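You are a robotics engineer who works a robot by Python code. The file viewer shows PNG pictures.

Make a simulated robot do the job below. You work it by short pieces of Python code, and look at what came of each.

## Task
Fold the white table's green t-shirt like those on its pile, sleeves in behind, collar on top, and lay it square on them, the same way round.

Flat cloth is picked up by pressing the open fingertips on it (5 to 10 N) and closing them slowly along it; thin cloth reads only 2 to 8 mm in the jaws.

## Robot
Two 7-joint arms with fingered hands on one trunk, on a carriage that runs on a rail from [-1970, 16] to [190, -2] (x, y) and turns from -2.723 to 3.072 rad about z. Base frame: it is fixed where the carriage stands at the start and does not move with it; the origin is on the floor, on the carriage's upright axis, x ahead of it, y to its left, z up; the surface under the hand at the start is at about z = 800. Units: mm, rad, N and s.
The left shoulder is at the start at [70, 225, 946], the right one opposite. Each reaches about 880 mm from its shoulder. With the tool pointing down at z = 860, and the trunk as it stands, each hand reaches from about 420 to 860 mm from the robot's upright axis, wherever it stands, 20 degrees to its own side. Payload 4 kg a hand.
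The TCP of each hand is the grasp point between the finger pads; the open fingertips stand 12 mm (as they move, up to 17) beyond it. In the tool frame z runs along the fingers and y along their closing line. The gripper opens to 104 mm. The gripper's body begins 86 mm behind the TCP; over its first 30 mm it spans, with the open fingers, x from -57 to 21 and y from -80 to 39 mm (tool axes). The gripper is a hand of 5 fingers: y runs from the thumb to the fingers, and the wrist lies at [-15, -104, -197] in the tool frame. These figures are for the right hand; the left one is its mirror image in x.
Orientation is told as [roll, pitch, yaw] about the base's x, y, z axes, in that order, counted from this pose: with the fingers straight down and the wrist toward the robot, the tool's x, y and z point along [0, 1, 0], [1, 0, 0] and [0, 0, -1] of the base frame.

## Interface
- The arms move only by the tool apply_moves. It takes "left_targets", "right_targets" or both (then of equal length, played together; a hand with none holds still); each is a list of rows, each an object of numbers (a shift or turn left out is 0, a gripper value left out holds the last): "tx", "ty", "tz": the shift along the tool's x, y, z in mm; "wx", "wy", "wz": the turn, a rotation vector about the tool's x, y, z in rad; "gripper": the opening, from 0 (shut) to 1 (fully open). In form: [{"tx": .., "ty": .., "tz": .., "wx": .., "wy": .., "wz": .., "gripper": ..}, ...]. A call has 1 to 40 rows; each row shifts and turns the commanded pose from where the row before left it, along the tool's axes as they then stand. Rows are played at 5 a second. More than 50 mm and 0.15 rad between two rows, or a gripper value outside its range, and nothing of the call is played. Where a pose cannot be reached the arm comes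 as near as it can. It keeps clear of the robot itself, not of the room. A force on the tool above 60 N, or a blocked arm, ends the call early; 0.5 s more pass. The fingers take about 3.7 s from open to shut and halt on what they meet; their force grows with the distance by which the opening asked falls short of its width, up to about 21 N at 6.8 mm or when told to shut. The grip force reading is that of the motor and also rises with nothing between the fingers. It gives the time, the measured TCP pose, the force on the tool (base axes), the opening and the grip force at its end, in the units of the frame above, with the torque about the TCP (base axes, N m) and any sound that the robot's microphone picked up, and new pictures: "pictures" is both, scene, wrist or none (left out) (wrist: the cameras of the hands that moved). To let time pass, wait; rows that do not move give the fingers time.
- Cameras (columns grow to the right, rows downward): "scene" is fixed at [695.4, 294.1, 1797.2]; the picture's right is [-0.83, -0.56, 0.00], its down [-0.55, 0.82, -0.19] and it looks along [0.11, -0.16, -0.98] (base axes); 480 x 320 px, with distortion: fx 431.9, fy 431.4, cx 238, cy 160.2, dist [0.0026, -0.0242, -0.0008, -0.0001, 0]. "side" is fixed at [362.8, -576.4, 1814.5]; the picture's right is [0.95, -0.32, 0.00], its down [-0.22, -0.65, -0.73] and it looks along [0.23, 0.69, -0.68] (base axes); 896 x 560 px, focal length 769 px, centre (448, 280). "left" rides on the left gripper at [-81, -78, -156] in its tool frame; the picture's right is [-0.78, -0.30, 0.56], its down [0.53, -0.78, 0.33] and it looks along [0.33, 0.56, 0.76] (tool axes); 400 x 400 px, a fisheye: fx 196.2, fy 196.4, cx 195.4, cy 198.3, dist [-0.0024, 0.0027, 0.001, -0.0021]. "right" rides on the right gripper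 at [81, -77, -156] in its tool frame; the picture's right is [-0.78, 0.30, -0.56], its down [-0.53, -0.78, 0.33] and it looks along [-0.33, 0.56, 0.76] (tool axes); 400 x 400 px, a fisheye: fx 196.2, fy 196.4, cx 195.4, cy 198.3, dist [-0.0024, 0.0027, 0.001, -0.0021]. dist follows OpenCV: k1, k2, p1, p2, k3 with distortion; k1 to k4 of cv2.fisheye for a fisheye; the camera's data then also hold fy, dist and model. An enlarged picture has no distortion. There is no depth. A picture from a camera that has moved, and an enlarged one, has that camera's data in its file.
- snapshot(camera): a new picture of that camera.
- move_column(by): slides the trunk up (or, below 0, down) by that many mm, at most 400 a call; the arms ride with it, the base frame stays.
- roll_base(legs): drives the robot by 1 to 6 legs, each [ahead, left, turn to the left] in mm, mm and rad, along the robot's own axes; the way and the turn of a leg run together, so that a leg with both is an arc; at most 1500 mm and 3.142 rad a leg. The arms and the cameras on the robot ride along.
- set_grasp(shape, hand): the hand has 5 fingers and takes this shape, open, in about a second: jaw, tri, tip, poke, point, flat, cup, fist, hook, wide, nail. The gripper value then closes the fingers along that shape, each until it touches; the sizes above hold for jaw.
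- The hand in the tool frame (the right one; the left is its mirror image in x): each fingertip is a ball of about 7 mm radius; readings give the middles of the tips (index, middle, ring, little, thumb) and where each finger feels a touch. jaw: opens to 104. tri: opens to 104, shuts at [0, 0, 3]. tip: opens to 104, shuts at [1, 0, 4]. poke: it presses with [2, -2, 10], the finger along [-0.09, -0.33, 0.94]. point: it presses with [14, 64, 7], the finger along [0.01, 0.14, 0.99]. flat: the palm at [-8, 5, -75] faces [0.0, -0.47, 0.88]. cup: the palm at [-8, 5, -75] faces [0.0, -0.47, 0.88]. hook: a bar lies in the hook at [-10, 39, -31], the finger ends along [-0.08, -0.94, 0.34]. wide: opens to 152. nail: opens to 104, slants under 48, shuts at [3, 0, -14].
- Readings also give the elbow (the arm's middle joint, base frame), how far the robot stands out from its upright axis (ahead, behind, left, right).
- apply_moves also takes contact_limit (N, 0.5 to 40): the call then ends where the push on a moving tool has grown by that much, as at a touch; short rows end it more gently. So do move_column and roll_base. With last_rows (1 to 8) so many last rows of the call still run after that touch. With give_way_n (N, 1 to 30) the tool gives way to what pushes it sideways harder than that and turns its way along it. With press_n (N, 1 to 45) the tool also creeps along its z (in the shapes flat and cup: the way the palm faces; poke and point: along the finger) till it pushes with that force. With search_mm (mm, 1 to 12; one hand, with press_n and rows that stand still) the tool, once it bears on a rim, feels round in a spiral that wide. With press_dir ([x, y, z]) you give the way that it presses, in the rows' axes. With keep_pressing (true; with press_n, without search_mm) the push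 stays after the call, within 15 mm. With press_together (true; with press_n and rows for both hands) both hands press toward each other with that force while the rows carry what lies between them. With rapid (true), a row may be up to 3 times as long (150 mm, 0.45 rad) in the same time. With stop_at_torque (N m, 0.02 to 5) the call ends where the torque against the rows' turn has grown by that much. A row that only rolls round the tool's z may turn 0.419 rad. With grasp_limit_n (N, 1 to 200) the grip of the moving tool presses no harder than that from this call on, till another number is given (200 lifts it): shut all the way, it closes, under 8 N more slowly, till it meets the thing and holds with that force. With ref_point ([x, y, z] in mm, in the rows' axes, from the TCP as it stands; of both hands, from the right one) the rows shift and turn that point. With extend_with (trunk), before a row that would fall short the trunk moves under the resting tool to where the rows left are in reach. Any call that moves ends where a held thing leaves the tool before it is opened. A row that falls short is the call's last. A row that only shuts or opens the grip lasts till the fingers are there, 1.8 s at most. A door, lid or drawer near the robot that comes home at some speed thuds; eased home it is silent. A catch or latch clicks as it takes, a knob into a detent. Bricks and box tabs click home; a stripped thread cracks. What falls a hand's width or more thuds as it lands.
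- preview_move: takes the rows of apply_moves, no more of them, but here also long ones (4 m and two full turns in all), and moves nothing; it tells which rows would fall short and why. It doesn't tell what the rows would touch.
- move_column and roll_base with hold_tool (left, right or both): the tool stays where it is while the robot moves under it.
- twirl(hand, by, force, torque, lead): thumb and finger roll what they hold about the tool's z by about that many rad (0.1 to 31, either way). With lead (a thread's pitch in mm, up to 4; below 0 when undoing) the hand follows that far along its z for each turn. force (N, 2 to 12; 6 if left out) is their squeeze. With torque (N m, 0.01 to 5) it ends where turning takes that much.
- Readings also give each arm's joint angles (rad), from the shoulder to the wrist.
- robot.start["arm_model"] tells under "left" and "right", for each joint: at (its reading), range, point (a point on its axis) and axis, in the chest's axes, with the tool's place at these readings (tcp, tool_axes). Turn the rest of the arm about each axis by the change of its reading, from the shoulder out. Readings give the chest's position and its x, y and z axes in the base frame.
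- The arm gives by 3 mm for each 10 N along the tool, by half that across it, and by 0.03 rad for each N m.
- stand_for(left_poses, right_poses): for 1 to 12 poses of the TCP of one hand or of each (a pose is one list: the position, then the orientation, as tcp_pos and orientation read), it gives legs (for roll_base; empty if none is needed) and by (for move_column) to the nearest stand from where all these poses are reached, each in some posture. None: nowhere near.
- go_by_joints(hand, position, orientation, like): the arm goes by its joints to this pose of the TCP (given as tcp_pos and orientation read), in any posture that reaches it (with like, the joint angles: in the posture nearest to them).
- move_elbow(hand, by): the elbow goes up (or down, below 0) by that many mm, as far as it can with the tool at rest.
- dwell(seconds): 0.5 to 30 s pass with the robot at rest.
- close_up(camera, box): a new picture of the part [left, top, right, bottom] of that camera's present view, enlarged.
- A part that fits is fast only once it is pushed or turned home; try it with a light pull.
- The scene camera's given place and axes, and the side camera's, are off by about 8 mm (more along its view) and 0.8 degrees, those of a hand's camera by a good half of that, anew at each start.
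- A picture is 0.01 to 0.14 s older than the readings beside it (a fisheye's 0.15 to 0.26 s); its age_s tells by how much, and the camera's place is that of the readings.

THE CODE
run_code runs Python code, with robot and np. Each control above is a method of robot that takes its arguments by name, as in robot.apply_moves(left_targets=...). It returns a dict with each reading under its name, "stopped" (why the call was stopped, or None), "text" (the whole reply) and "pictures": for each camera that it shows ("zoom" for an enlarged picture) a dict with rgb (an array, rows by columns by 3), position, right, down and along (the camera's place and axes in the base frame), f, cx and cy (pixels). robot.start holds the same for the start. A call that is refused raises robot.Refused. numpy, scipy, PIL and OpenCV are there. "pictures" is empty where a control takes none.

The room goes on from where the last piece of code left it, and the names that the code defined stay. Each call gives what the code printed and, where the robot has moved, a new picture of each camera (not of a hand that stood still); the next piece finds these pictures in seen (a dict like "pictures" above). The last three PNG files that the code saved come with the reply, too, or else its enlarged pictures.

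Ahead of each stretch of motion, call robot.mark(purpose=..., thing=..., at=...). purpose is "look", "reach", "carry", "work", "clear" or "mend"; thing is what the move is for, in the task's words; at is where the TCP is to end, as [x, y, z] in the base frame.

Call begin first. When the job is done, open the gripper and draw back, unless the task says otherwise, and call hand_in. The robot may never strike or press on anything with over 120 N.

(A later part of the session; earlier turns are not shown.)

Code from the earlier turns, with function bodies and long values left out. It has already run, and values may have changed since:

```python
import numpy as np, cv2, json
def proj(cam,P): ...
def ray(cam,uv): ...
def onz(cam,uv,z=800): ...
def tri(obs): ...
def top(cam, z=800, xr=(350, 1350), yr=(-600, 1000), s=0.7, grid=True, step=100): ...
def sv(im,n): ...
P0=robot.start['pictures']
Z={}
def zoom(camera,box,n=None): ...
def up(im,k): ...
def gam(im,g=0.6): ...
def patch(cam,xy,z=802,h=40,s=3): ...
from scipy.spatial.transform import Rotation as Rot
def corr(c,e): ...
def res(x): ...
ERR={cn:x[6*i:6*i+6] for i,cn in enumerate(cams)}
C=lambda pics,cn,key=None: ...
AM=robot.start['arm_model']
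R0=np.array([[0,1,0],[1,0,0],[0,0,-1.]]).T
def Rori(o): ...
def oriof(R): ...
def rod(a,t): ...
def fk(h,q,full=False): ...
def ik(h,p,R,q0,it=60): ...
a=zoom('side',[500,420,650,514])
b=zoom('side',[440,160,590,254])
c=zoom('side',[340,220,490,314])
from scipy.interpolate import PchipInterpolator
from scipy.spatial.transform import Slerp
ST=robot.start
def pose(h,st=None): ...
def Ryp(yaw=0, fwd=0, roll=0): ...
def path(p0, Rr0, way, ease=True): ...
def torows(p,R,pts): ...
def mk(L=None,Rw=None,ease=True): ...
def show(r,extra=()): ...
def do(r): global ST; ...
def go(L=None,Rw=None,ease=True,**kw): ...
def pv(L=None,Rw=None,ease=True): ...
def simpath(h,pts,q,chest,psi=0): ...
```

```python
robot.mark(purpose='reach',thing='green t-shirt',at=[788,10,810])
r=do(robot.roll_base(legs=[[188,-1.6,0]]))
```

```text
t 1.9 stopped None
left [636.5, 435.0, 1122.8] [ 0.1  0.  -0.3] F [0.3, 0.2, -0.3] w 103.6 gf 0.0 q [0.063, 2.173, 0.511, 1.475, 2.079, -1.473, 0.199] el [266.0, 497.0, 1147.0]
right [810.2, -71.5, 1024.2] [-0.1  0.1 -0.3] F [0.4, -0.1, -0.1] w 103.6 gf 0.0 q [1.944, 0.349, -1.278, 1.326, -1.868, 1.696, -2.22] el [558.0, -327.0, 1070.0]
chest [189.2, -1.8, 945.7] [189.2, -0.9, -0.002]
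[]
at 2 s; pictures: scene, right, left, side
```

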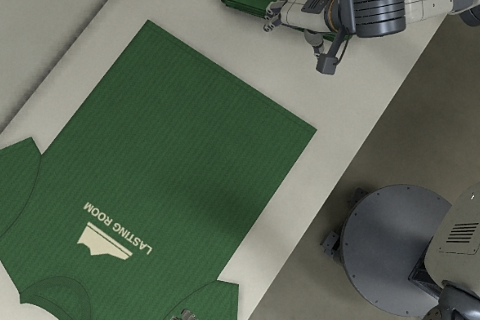

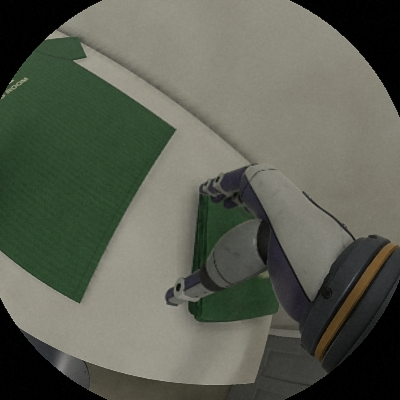

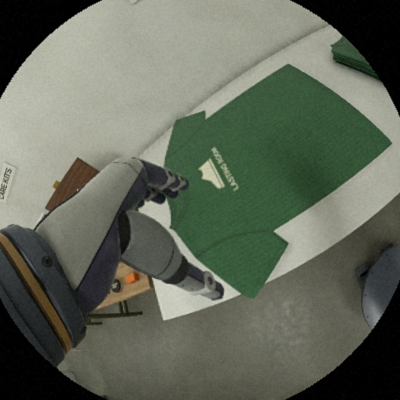

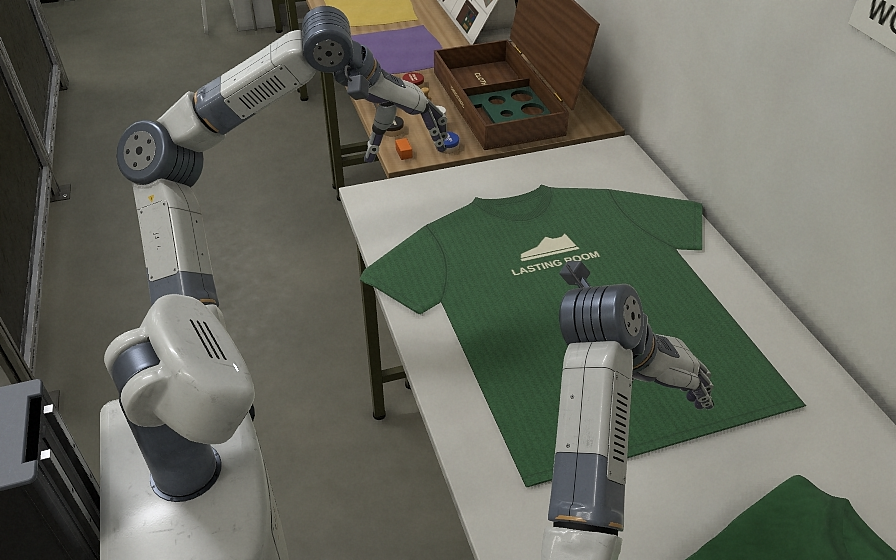

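```python
P1=dict(seen)
zr=corr(zoom('right',[185,235,295,345]),ERR['right']); sv(gam(up(zr['rgb'],2)),'a'); Z['rp1']=zr
sv(np.vstack([top(C(P1,'left'),805,s=0.55),top(C(P1,'right'),805,s=0.55)]),'b')
sv(gam(top(zr,852,(650,1000),(-600,-150),2,step=50)),'c')
pv([(10,[789,620,830],Ryp(),0.6)],[(10,[786,10,830],Ryp(),0.6)])
pv([(10,[789,620,810],Ryp(),0.6),(10,[600,560,1320],Ryp(0,30),None),(10,[930,560,1050],Ryp(0,30),None),(10,[640,560,820],Ryp(0,30),None)],
   [(10,[786,10,810],Ryp(),0.6),(10,[600,-50,1320],Ryp(0,30),None),(10,[930,-50,1050],Ryp(0,30),None),(10,[640,-50,820],Ryp(0,30),None)])
```

```text
every row is in reach
left fingertips at the last pose, as now bent (base frame): [[846.0, 613.0, 827.0], [847.0, 630.0, 826.0], [848.0, 647.0, 830.0], [845.0, 662.0, 849.0], [729.0, 619.0, 828.0]]
right fingertips at the last pose, as now bent (base frame): [[843.0, 16.0, 827.0], [844.0, -1.0, 826.0], [844.0, -18.0, 830.0], [842.0, -33.0, 849.0], [726.0, 10.0, 828.0]]
every row is in reach
left fingertips at the last pose, as now bent (base frame): [[691.0, 553.0, 847.0], [692.0, 570.0, 847.0], [691.0, 587.0, 851.0], [679.0, 602.0, 865.0], [589.0, 559.0, 789.0]]
right fingertips at the last pose, as now bent (base frame): [[691.0, -44.0, 847.0], [692.0, -61.0, 846.0], [690.0, -78.0, 850.0], [679.0, -93.0, 865.0], [589.0, -50.0, 789.0]]
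at 2 s; pictures: scene, side, a.png, b.png, c.png
```

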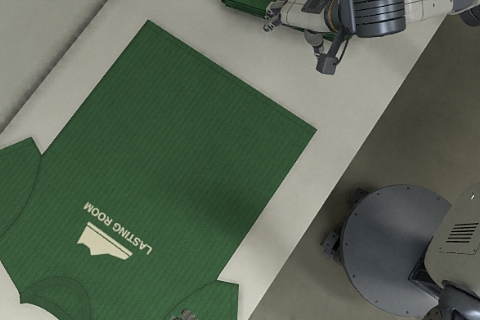

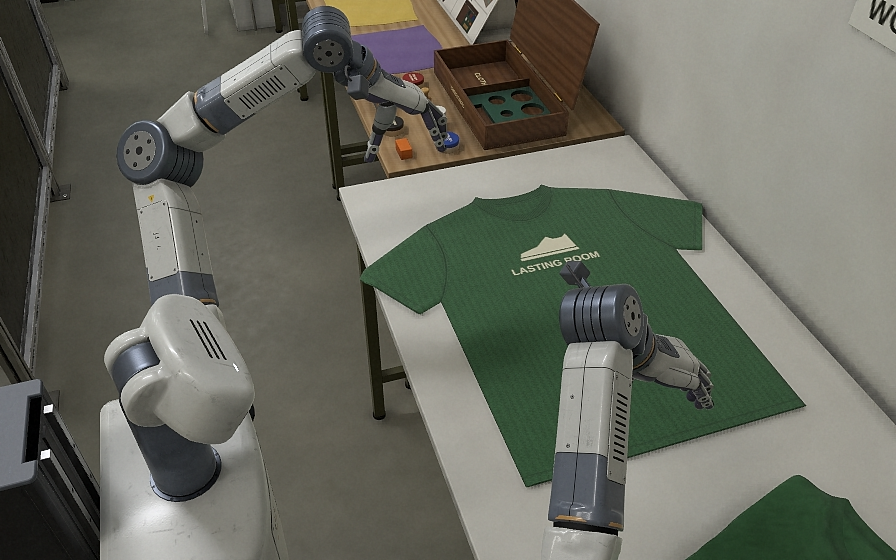

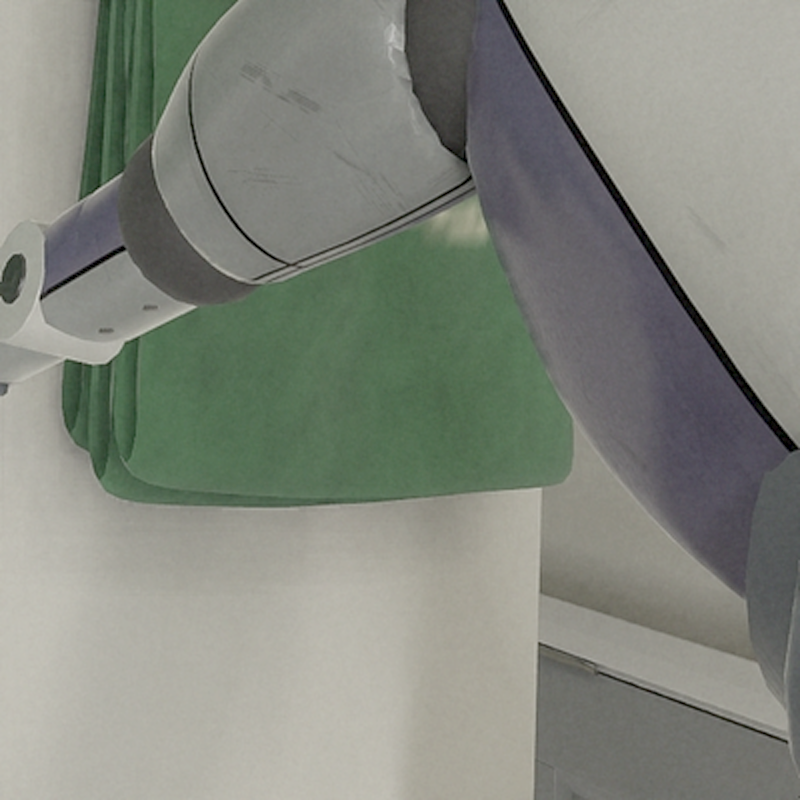

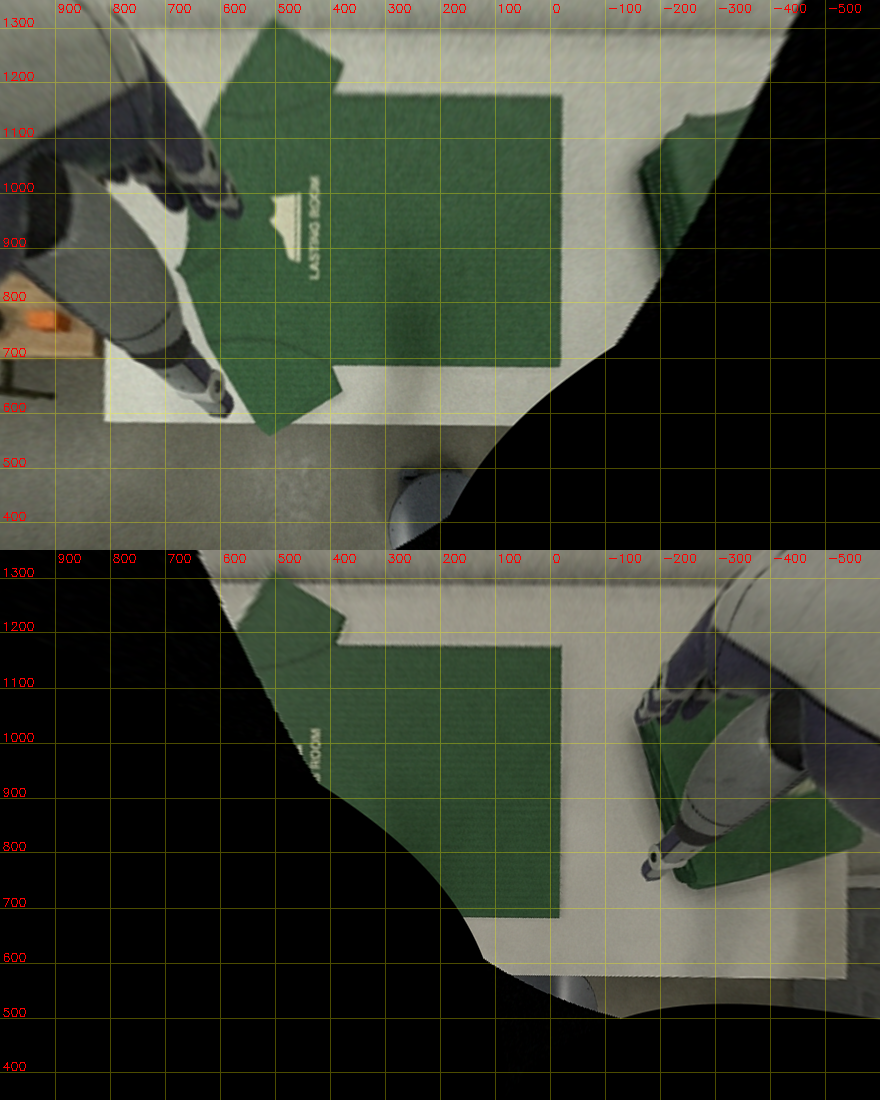

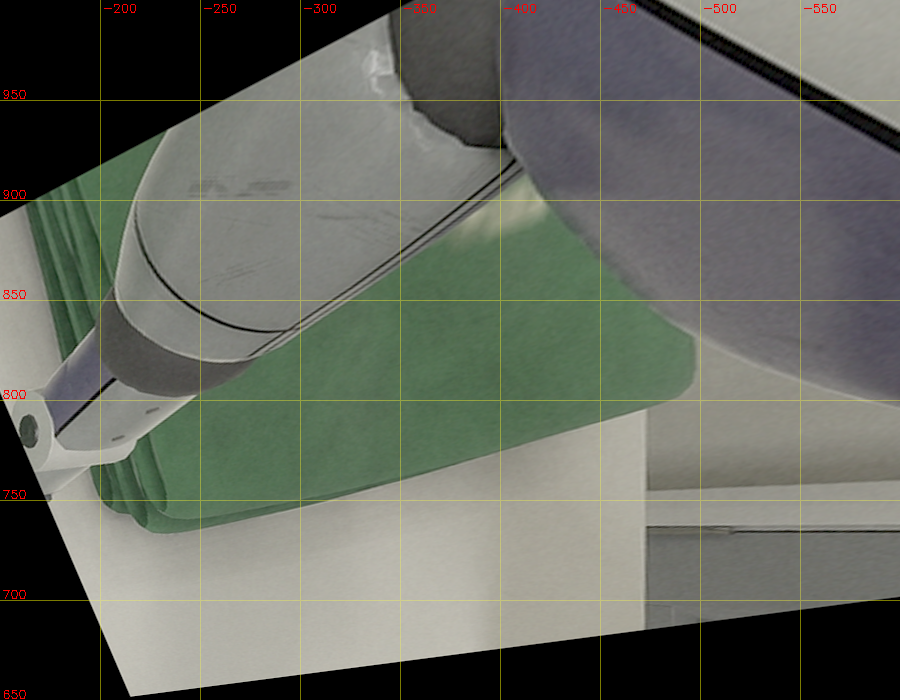

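```python
robot.mark(purpose='reach',thing='green t-shirt, near fold line at hem and shoulder',at=[787,12,815])
r=go([(7,[765,595,925],Ryp(),0.6),(6,[790,620,826],Ryp(),0.6)],[(7,[790,0,895],Ryp(),0.6),(6,[787,12,826],Ryp(),0.6)])
print(r['left_fingertips'],r['right_fingertips'])
```

```text
Traceback (most recent call last):
  File "code11", line 3, in <module>
    r=go([(7,[765,595,925],Ryp(),0.6),(6,[790,620,826],Ryp(),0.6)],[(7,[790,0,895],Ryp(),0.6),(6,[787,12,826],Ryp(),0.6)])
  File "code8", line 44, in go
    def go(L=None,Rw=None,ease=True,**kw): return do(robot.apply_moves(**mk(L,Rw,ease),**kw))
                                                     ~~~~~~~~~~~~~~~~~^^^^^^^^^^^^^^^^^^^^^^
Refused: row 2 steps farther than a row can; nothing moved
at 2 s; pictures: scene, side
```

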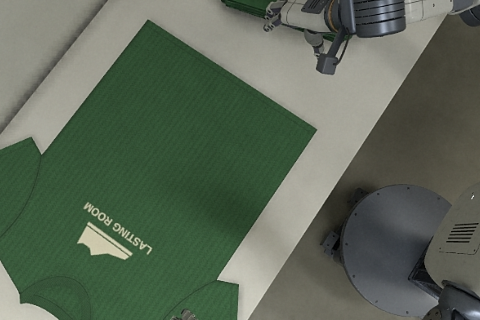

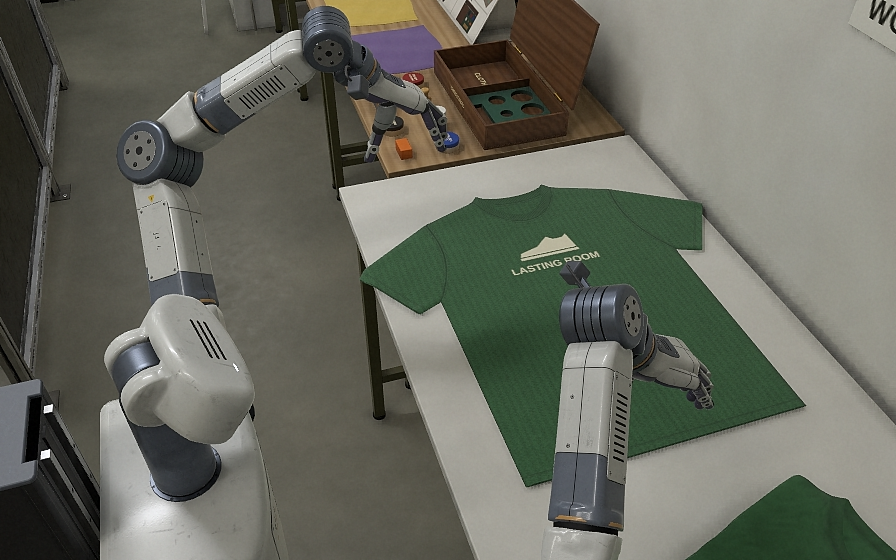

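```python
r=go([(10,[765,595,925],Ryp(),0.6),(6,[790,620,826],Ryp(),0.6)],[(10,[790,0,895],Ryp(),0.6),(6,[787,12,826],Ryp(),0.6)])
print(r['left_fingertips'],r['right_fingertips'])
```

```text
t 5.6 stopped None
left [789.3, 619.2, 826.1] [0.  0.1 0.1] F [0.0, 0.1, 0.0] w 62.7 gf 0.1 q [-0.806, 2.007, 0.567, 1.012, 2.196, -0.883, -0.372] el [384.0, 526.0, 1040.0]
right [786.7, 11.4, 826.7] [-0.1  0.1 -0.3] F [-0.1, -0.2, 0.2] w 61.7 gf 0.0 q [1.674, 0.286, -1.47, 1.609, -2.091, 1.532, -1.836] el [587.0, -306.0, 982.0]
chest [189.0, -2.0, 945.7] [189.7, -0.9, -0.002]
["left joints allow a turn about the tool's z of: [0.524, -2.094]", "right joints allow a turn about the tool's z of: [1.745, -0.873]"]
[[-5.2, 38.3, 4.0], [10.7, 37.9, 4.6], [27.1, 39.1, -0.2], [42.5, 41.1, -11.8], [-0.6, -38.6, 2.9]] [[5.0, 38.2, 3.9], [-11.0, 37.9, 4.1], [-26.9, 39.0, 0.3], [-42.1, 41.4, -11.9], [0.1, -38.9, 3.0]]
at 6 s; pictures: scene, right, left, side
```

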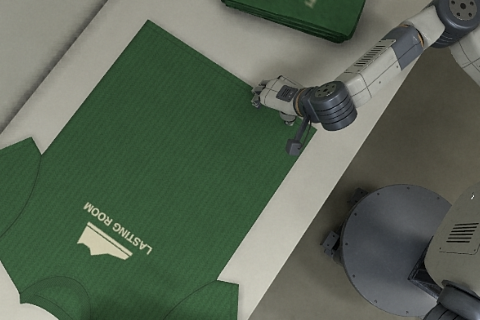

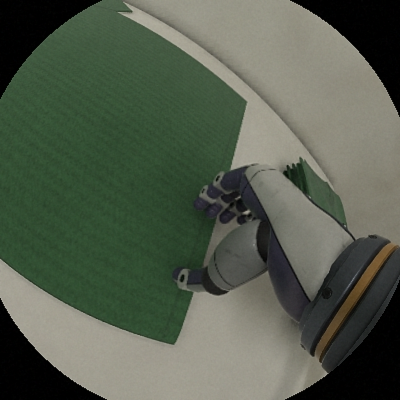

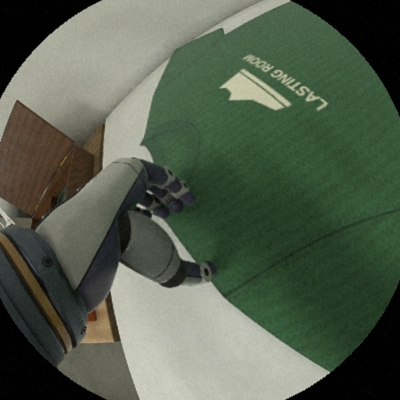

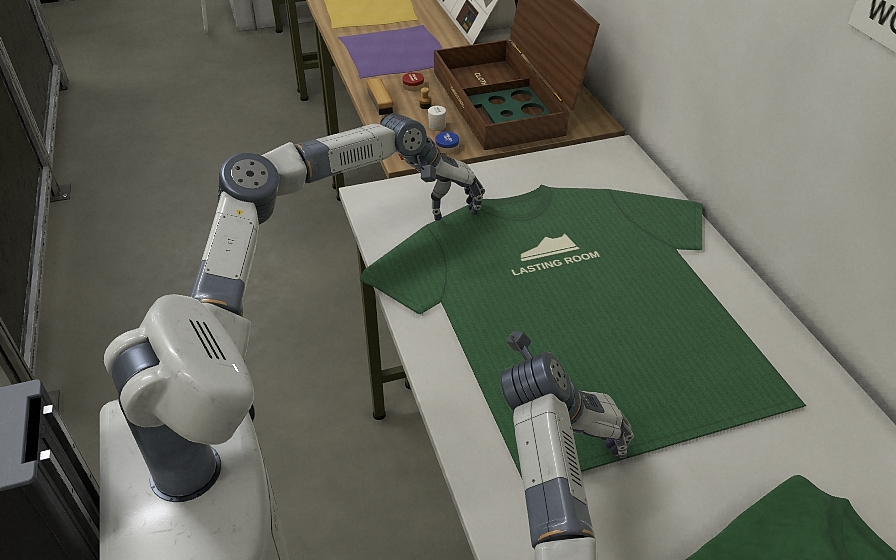

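```python
P2=dict(seen)
def tips(h,st=None):
    st=st or ST; p,R=pose(h,st); return p+np.array(st[h+'_fingertips'])@R.T
def topm(cam,z,xr,yr,s,marks=(),step=50):
    im=top(cam,z,xr,yr,s,step=step)
    for m in marks: cv2.circle(im,(int((yr[1]-m[1])*s),int((xr[1]-m[0])*s)),4,(255,0,255),1)
    return im
a=topm(C(P2,'left'),804,(650,1000),(450,720),2,tips('left')); b=topm(C(P2,'right'),804,(650,1000),(-80,190),2,tips('right'))
sv(gam(np.hstack([a,b])),'a')
```

```text
at 6 s; pictures: a.png
```

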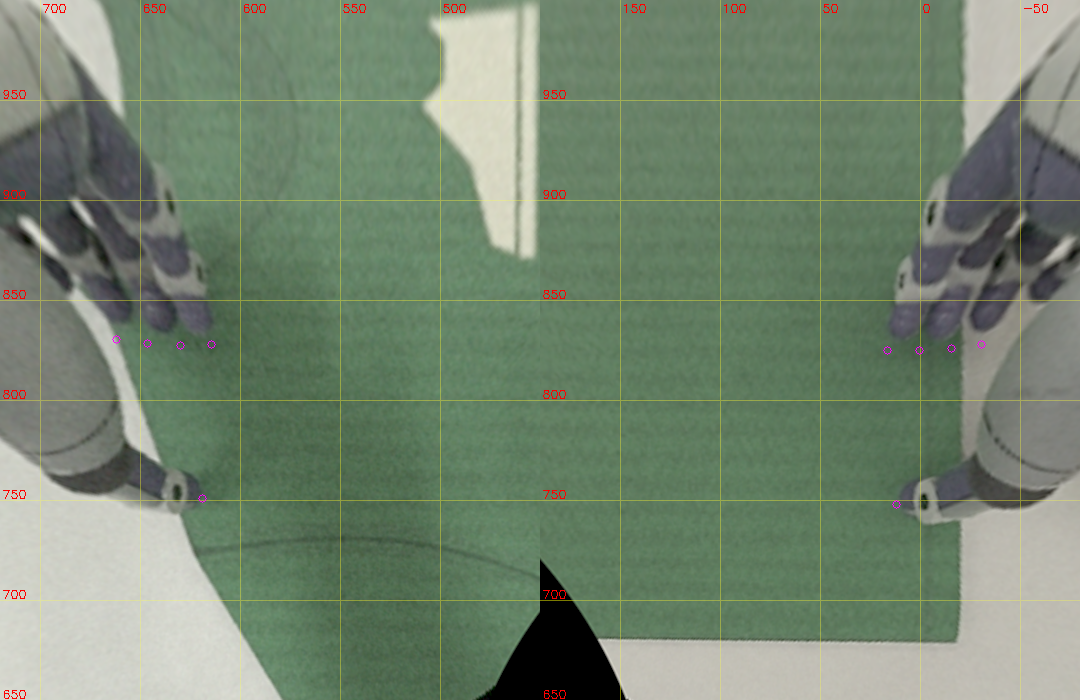

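```python
r=go([(2,[790,612,818],Ryp(),None),(4,[790,612,818],Ryp(),None)],[(2,[787,11,818],Ryp(),None),(4,[787,11,818],Ryp(),None)],ease=False,press_n=7)
print(r['text'])
```

```text
t 7.2 stopped None
left [790.5, 612.3, 813.1] [ 0.1 -0.5 -0.2] F [0.4, 0.9, 7.1] w 62.7 gf 0.0 q [-0.819, 1.995, 0.562, 1.052, 2.183, -0.836, -0.36] el [382.0, 528.0, 1035.0]
right [786.7, 11.5, 812.6] [ 0.2 -0.3  0.3] F [0.4, 0.6, 6.5] w 62.0 gf 0.0 q [1.651, 0.293, -1.487, 1.621, -2.117, 1.504, -1.827] el [588.0, -308.0, 974.0]
chest [187.8, -2.6, 945.7] [189.7, -0.9, -0.002]
["left joints allow a turn about the tool's z of: [0.524, -2.094]", "right joints allow a turn about the tool's z of: [1.745, -0.873]"]
time_s: 7.2
left_tcp_pos: [790.5, 612.3, 813.1]
left_orientation: [0.002, -0.009, -0.004]
left_contact_force: [0.4, 0.9, 7.1]
left_mean force: [0.47, 0.84, 5.88]
left_moment: [0.0, 0.08, 0.01]
left_gripper_width: 62.7
left_grasp_force: 0.0
left_shape: jaw
left_fingertips: [[-5.2, 38.3, 4.0], [10.7, 37.9, 4.6], [27.1, 39.1, -0.2], [42.5, 41.1, -11.8], [-0.6, -38.6, 2.9]]
left_joint angles: [-0.819, 1.995, 0.562, 1.052, 2.183, -0.836, -0.36]
left_elbow: [382.0, 528.0, 1035.0]
right_tcp_pos: [786.7, 11.5, 812.6]
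right_orientation: [0.004, -0.005, 0.005]
right_contact_force: [0.4, 0.6, 6.5]
right_mean force: [0.7, 0.27, 5.74]
right_moment: [0.0, 0.03, -0.01]
right_gripper_width: 62.0
right_grasp_force: 0.0
right_shape: jaw
right_fingertips: [[5.0, 38.2, 3.9], [-11.0, 37.9, 4.1], [-26.9, 39.0, 0.3], [-42.1, 41.4, -11.9], [0.1, -38.9, 3.0]]
right_joint angles: [1.651, 0.293, -1.487, 1.621, -2.117, 1.504, -1.827]
right_elbow: [588.0, -308.0, 974.0]
left joints allow a turn about the tool's z of: [0.524, -2.094]
right joints allow a turn about the tool's z of: [1.745, -0.873]
trunk travel left (down, up): [-441.0, 499.0]
robot x, y, heading: [189.7, -0.9, -0.002]
stands out: [670.0, 2380.0, 680.0, 370.0]
chest position: [187.8, -2.6, 945.7]
chest axes: [[1.0, -0.0049, 0.0015], [0.0049, 1.0, 0.0007], [-0.0015, -0.0007, 1.0]]
at 7 s; pictures: scene, right, left, side
```

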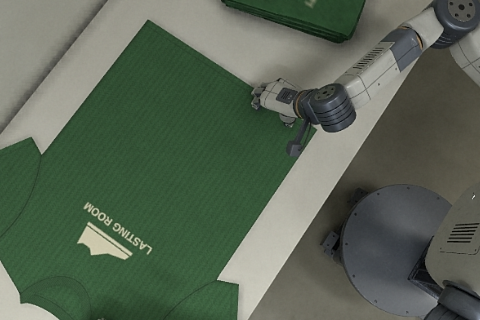

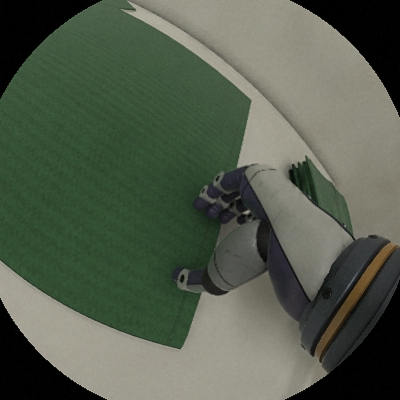

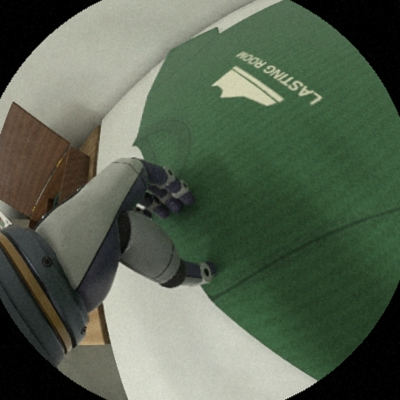

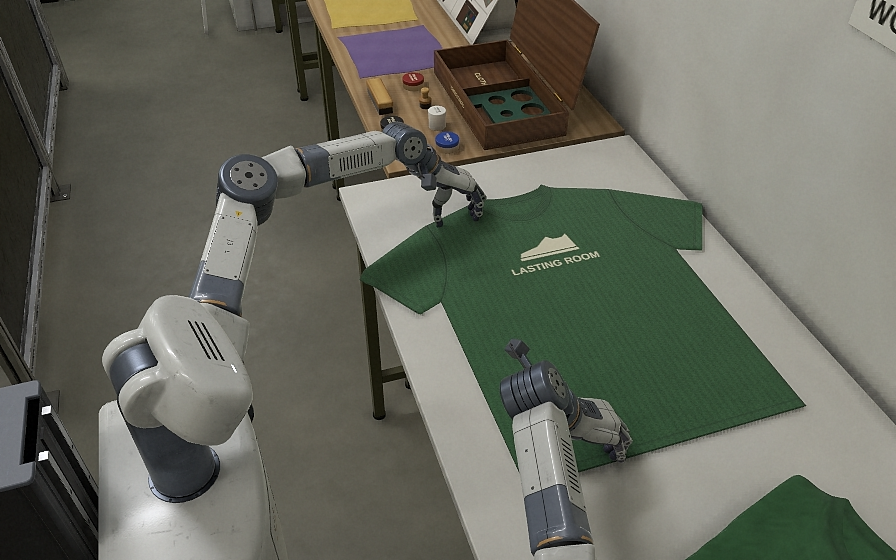

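```python
rows=[{'gripper':float(g)} for g in np.linspace(0.6,0,16)[1:]]+[{'gripper':0.0}]*3
r=do(robot.apply_moves(left_targets=rows,right_targets=rows,press_n=7.5))
print(r['left_fingertips'],r['right_fingertips'])
a=zoom('left',[130,150,270,290]); b=zoom('right',[130,150,270,290])
sv(gam(np.hstack([up(a['rgb'],1.5),up(b['rgb'],1.5)])),'a')
sv(gam(zoom('side',[520,390,700,502])['rgb']),'b')
sv(gam(zoom('side',[380,160,560,272])['rgb']),'c')
```

```text
t 13.6 stopped None
left [790.5, 611.4, 813.2] [ 0.  -0.7 -0.3] F [0.4, 0.0, 7.9] w 6.9 gf 20.9 q [-0.82, 1.991, 0.565, 1.054, 2.185, -0.834, -0.361] el [382.0, 528.0, 1035.0]
right [786.6, 11.6, 811.6] [ 0.3 -0.6  0.2] F [0.0, -0.1, 8.0] w 9.2 gf 21.1 q [1.649, 0.295, -1.489, 1.627, -2.124, 1.501, -1.82] el [588.0, -309.0, 973.0]
chest [187.5, -2.8, 945.7] [189.7, -0.9, -0.002]
["left joints allow a turn about the tool's z of: [0.524, -2.094]", "right joints allow a turn about the tool's z of: [1.745, -0.873]"]
[[-7.2, 11.0, 4.2], [11.2, 10.6, 2.8], [28.7, 7.8, 1.0], [43.2, 7.9, -11.8], [-1.3, -5.0, 0.4]] [[6.6, 11.9, 3.1], [-10.7, 10.9, 1.3], [-27.6, 8.0, 0.0], [-42.5, 8.9, -11.8], [0.7, -2.4, 0.0]]
at 14 s; pictures: scene, right, left, side, a.png, b.png, c.png
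```

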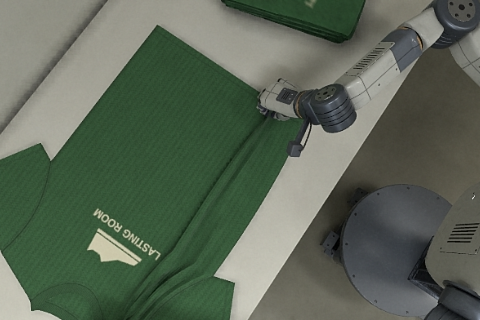

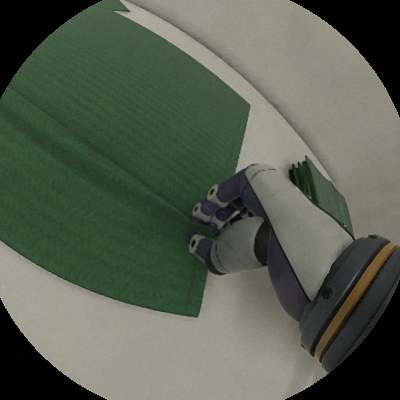

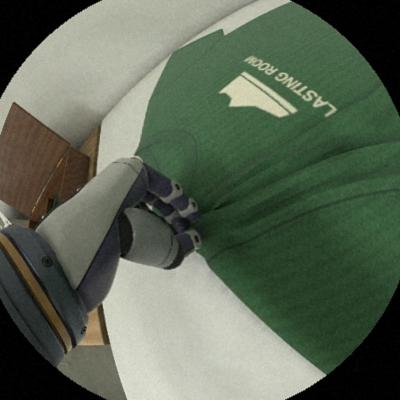

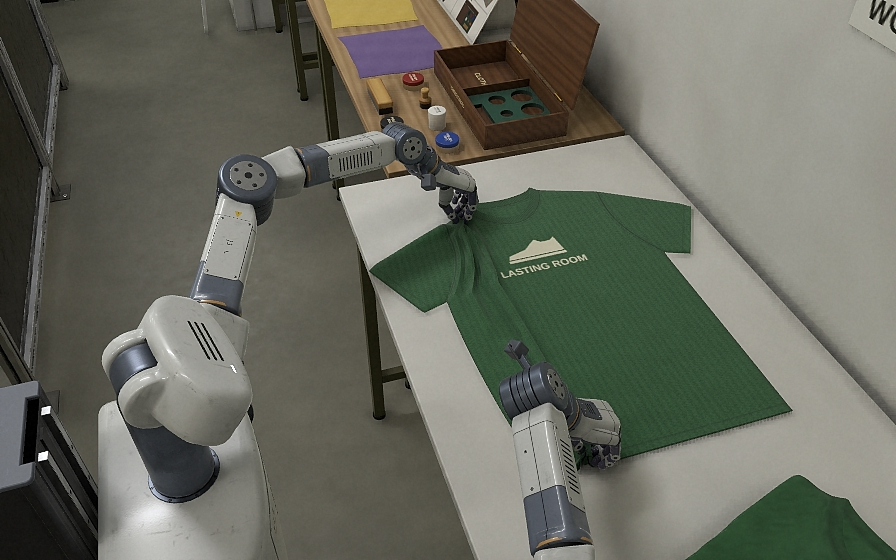

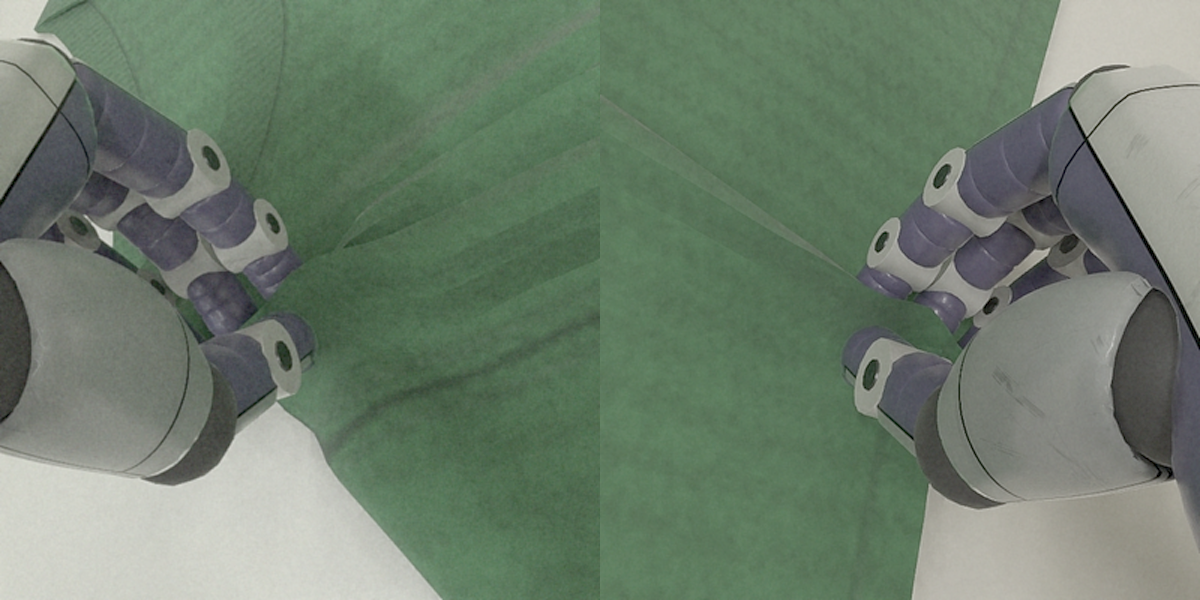

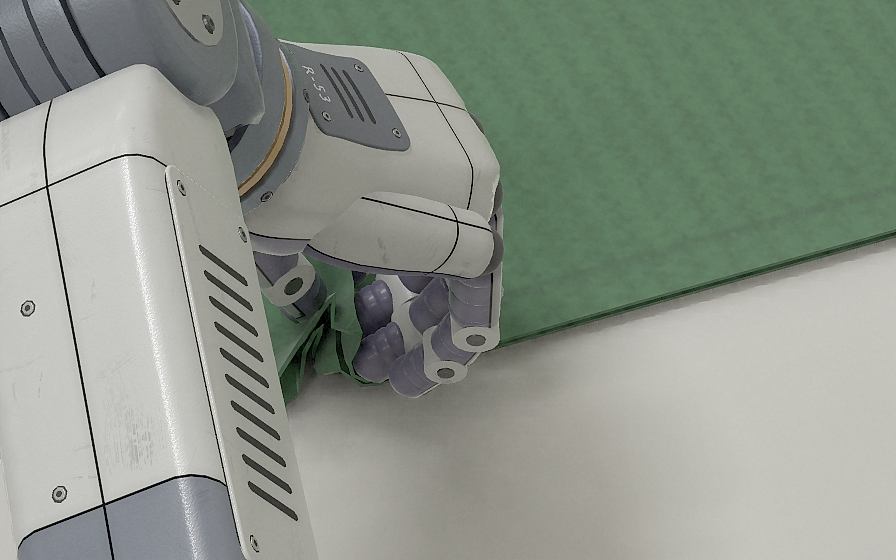

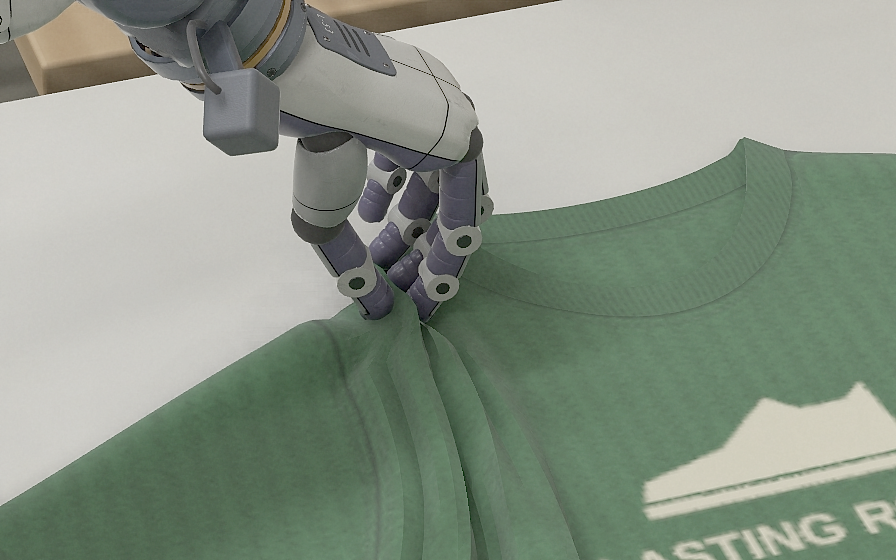

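```python
robot.mark(purpose='work',thing='green t-shirt: lift by the fold line and lay it so both sleeves go behind',at=[620,-40,1310])
r=do(robot.move_column(by=150))
a=zoom('side',[380,260,700,460]); sv(gam(a['rgb']),'a')
```

```text
t 15.9 stopped None
left [790.5, 612.0, 956.1] [ 0.  -0.1 -0.4] F [0.4, -0.6, -0.1] w 3.3 gf 20.8 q [-0.827, 1.99, 0.565, 1.059, 2.18, -0.833, -0.358] el [382.0, 528.0, 1184.0]
right [787.5, 11.7, 956.3] [ 0.  -0.1  0.2] F [0.2, 0.7, -0.2] w 5.9 gf 20.6 q [1.641, 0.295, -1.491, 1.625, -2.126, 1.504, -1.824] el [588.0, -309.0, 1121.0]
chest [189.4, -1.9, 1096.3] [189.7, -0.9, -0.002]
[]
at 16 s; pictures: scene, right, left, side, a.png
```

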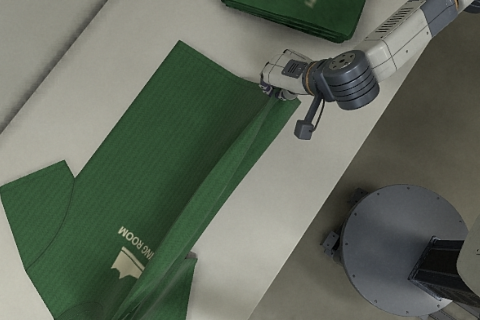

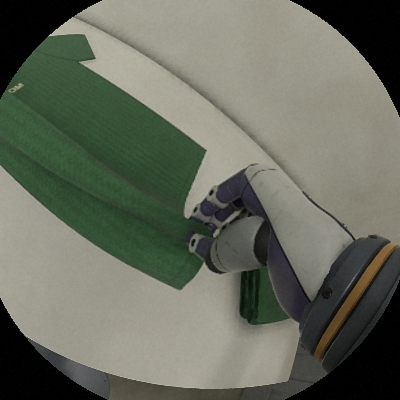

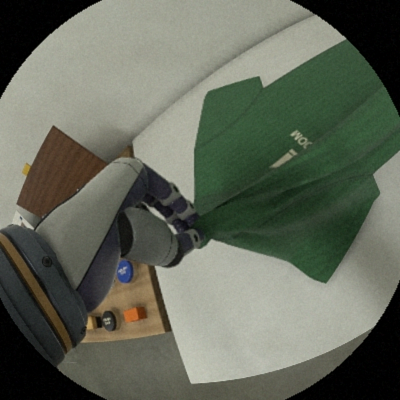

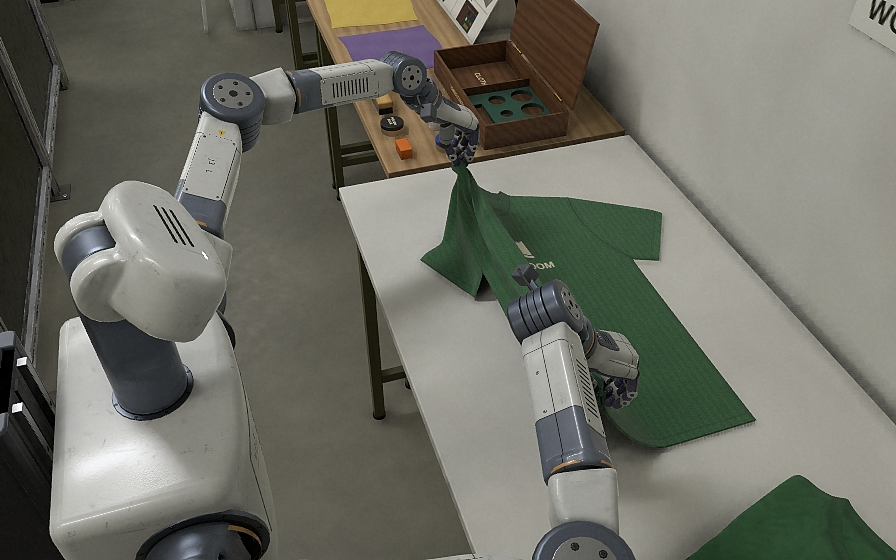

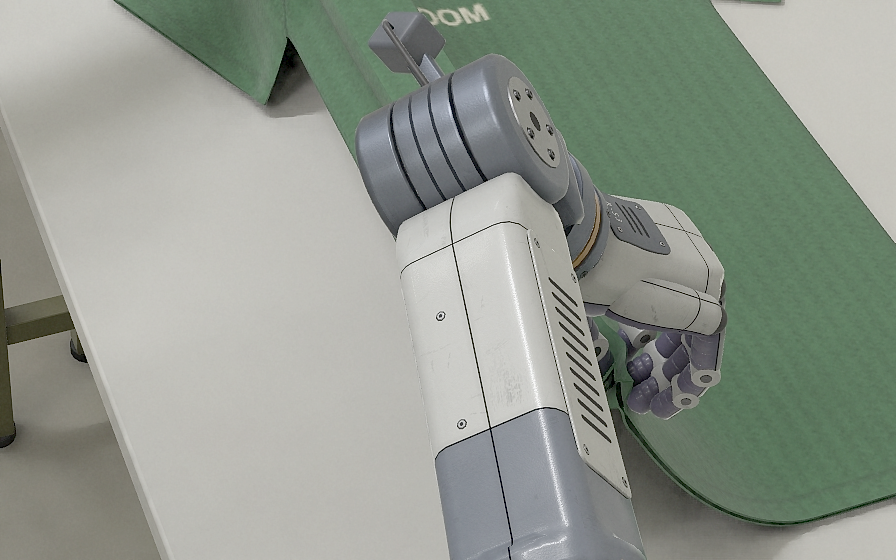

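```python
L=[(12,[715,590,1130],Ryp(0,12),None),(13,[620,568,1300],Ryp(0,22),None)]
Rw=[(12,[715,-16,1130],Ryp(0,12),None),(13,[620,-42,1300],Ryp(0,22),None)]
pv(L,Rw)
r=go(L,Rw)
```

```text
every row is in reach
left fingertips at the last pose, as now bent (base frame): [[632.0, 564.0, 1301.0], [630.0, 579.0, 1301.0], [624.0, 596.0, 1302.0], [620.0, 610.0, 1314.0], [615.0, 567.0, 1298.0]]
right fingertips at the last pose, as now bent (base frame): [[632.0, -37.0, 1301.0], [630.0, -54.0, 1301.0], [625.0, -70.0, 1302.0], [623.0, -85.0, 1315.0], [617.0, -42.0, 1298.0]]
t 21.8 stopped None
left [619.5, 567.5, 1301.1] [ -0.2 -22.1   0.2] F [0.2, -1.6, -0.6] w 3.3 gf 20.7 q [0.232, 1.815, 0.653, 1.375, 1.766, -1.449, -0.038] el [256.0, 550.0, 1191.0]
right [619.4, -43.1, 1300.0] [  0.  -21.7   0.4] F [0.0, 1.0, -0.5] w 5.9 gf 20.7 q [2.442, 0.461, -1.333, 1.84, -1.658, 1.759, -1.792] el [455.0, -362.0, 1338.0]
chest [188.9, -2.0, 1095.7] [189.7, -0.9, -0.002]
["left joints allow a turn about the tool's z of: [1.222, -2.443]", "right joints allow a turn about the tool's z of: [1.92, -1.047]"]
at 22 s; pictures: scene, right, left, side
```

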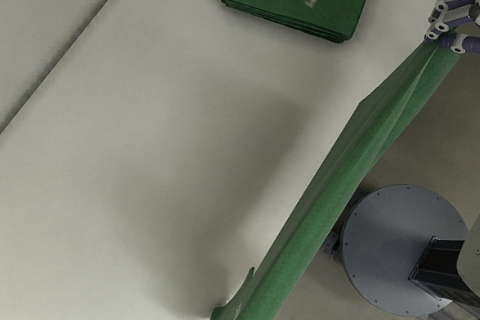

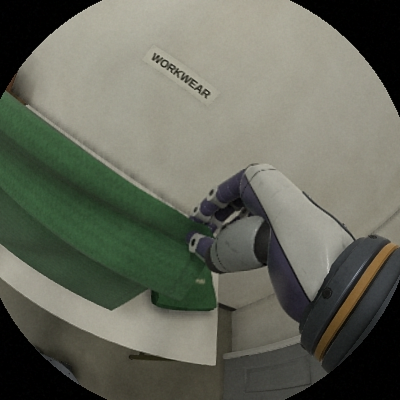

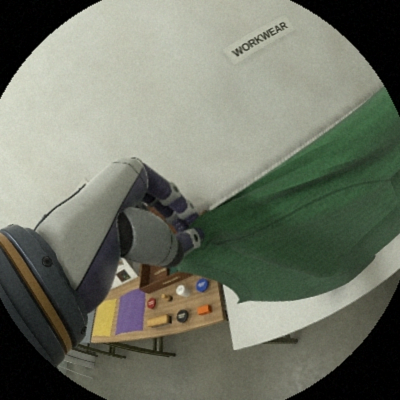

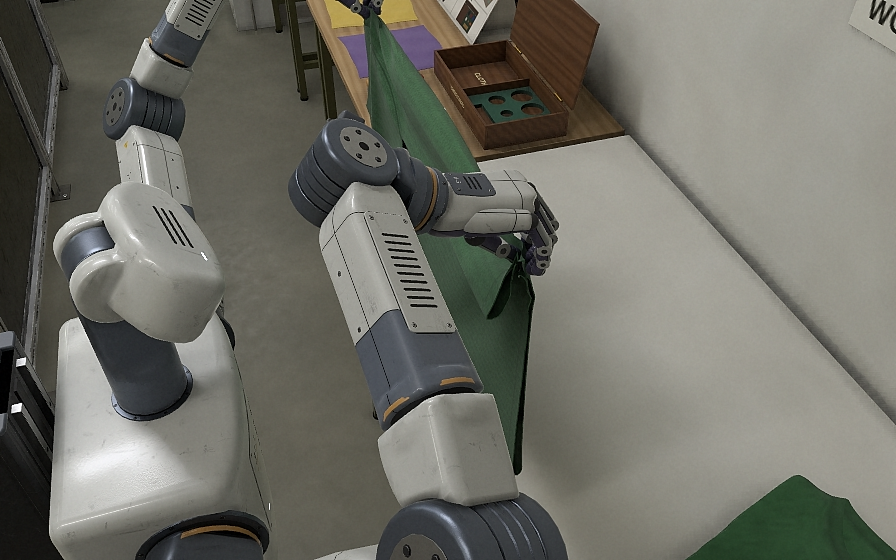

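```python
P3=dict(seen)
sc=corr(zoom('scene',[150,190,345,320]),ERR['scene']); sv(gam(up(sc['rgb'],2)),'a')
sd=corr(zoom('side',[320,0,620,190]),ERR['side']); sv(gam(sd['rgb']),'b')
def front(cam,x,yr,zr,s=1,step=100):
    ys=np.arange(yr[1],yr[0],-1/s); zs=np.arange(zr[1],zr[0],-1/s); Y,Zz=np.meshgrid(ys,zs)
    uv=proj(cam,np.stack([np.full_like(Y,x),Y,Zz],-1)).astype(np.float32)
    im=cv2.remap(np.ascontiguousarray(cam['rgb']),uv[...,0],uv[...,1],cv2.INTER_CUBIC)
    for z in range(int(np.ceil(zr[0]/step)*step),zr[1],step):
        r_=int((zr[1]-z)*s); cv2.line(im,(0,r_),(im.shape[1],r_),(160,160,0),1); cv2.putText(im,str(z),(2,r_-2),0,0.4,(255,0,0),1)
    for y in range(int(np.ceil(yr[0]/step)*step),yr[1],step):
        c_=int((yr[1]-y)*s); cv2.line(im,(c_,0),(c_,im.shape[0]),(160,160,0),1); cv2.putText(im,str(y),(c_+2,12),0,0.4,(255,0,0),1)
    return im
sv(gam(np.hstack([front(C(P3,c),618,(-150,700),(760,1350),0.8) for c in('left','right')])),'c')
print('hem low corner',tri([(C(P3,'side'),(518,473)),(C(P3,'scene'),(361,103)),(C(P3,'right'),(112,310))]))
```

```text
hem low corner (array([633.117, -73.502, 941.099]), [np.float64(2.646043015466782), np.float64(3.3414821910392125), np.float64(5.39282953081377)])
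at 23 s; pictures: a.png, b.png, c.png
```

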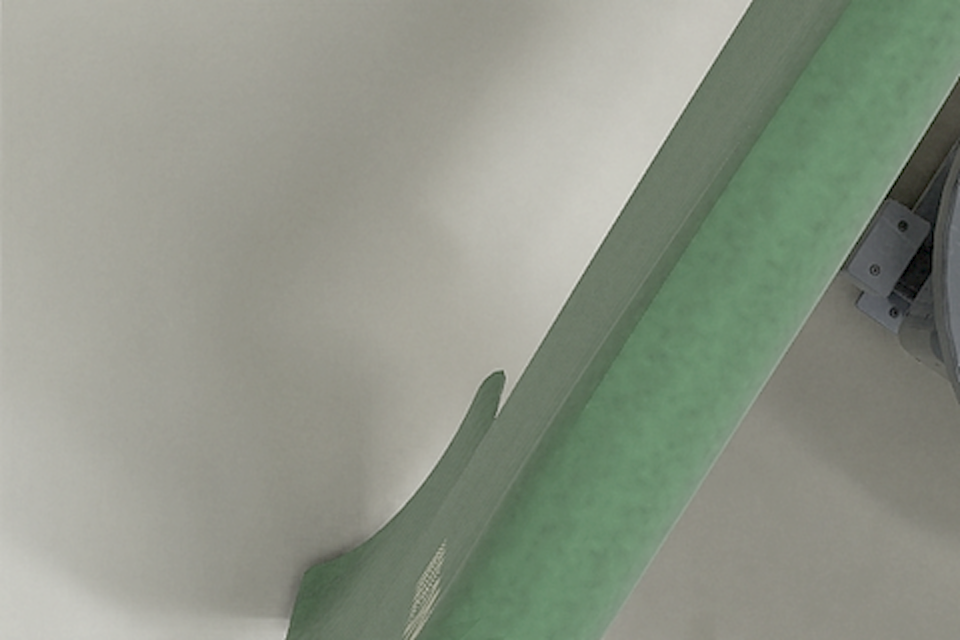

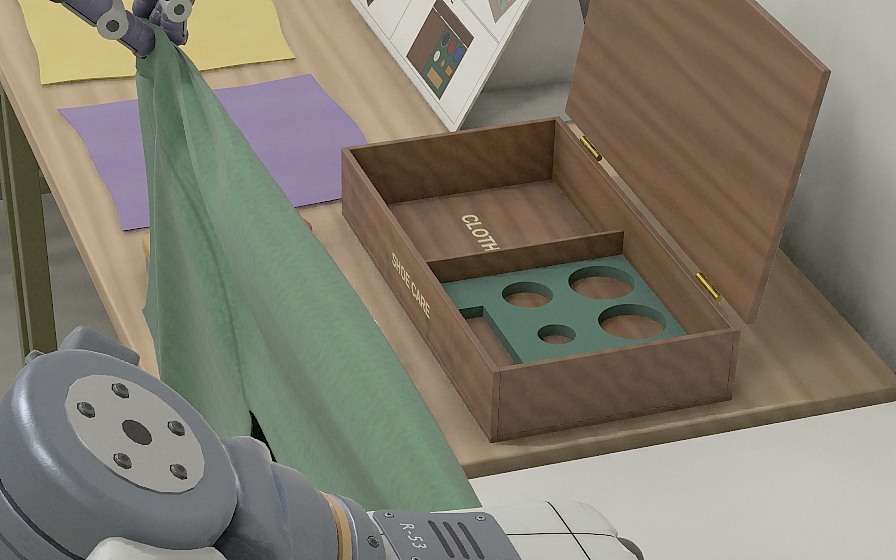

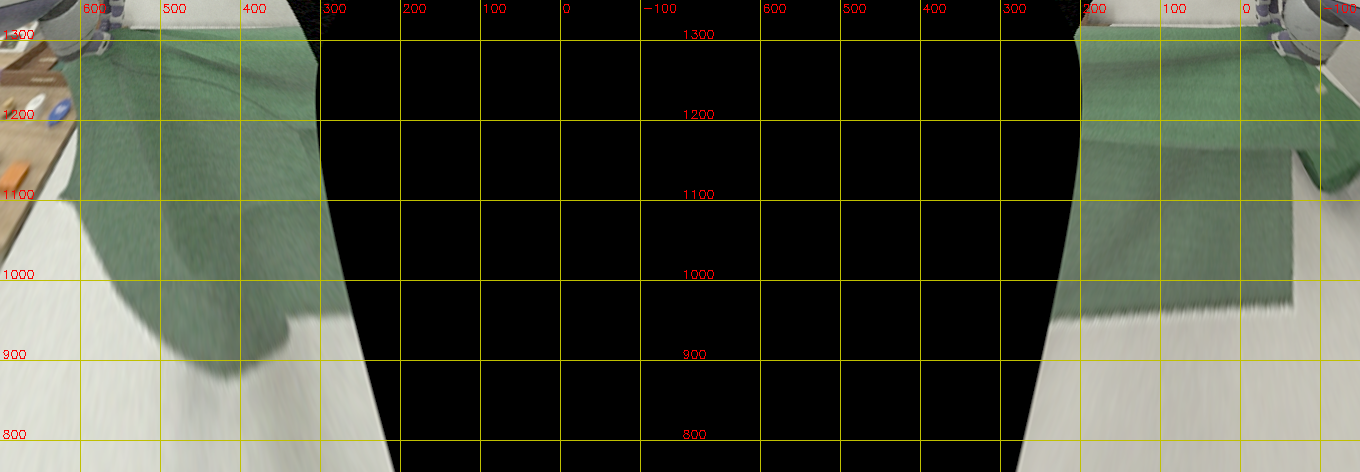

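```python
print(onz(C(P3,'scene'),(212,312),803))
yL,yR=568,-43
W=[(3,612,1335,22),(3,640,1318,22),(4,705,1268,22),(6,795,1178,23),(4,860,1125,24),(5,935,1052,25)]
L=[(n,[x,yL,z],Ryp(0,f),None) for n,x,z,f in W]; Rw=[(n,[x,yR,z],Ryp(0,f),None) for n,x,z,f in W]
pv(L,Rw)
r=go(L,Rw)
```

```text
[651.397 459.296 803.   ]
every row is in reach
left fingertips at the last pose, as now bent (base frame): [[948.0, 566.0, 1052.0], [945.0, 581.0, 1052.0], [940.0, 598.0, 1053.0], [935.0, 612.0, 1065.0], [932.0, 569.0, 1049.0]]
right fingertips at the last pose, as now bent (base frame): [[949.0, -38.0, 1055.0], [947.0, -55.0, 1056.0], [941.0, -71.0, 1056.0], [939.0, -86.0, 1068.0], [934.0, -43.0, 1053.0]]
t 28.6 stopped None
left [935.5, 569.4, 1050.6] [  0.2 -24.5  -0.1] F [0.2, -2.0, -0.6] w 3.3 gf 21.2 q [-1.091, 2.183, 0.899, 0.808, 2.358, -0.545, -0.473] el [452.0, 491.0, 1180.0]
right [936.5, -43.7, 1053.1] [  0.  -25.3   0. ] F [-0.2, 1.5, -0.3] w 5.9 gf 21.2 q [1.887, 0.326, -1.777, 1.377, -2.292, 1.059, -1.819] el [571.0, -319.0, 1193.0]
chest [189.2, -2.1, 1095.1] [189.7, -0.9, -0.002]
["left joints allow a turn about the tool's z of: [0.175, -1.571]", "right joints allow a turn about the tool's z of: [1.396, -0.698]"]
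at 29 s; pictures: scene, right, left, side
```

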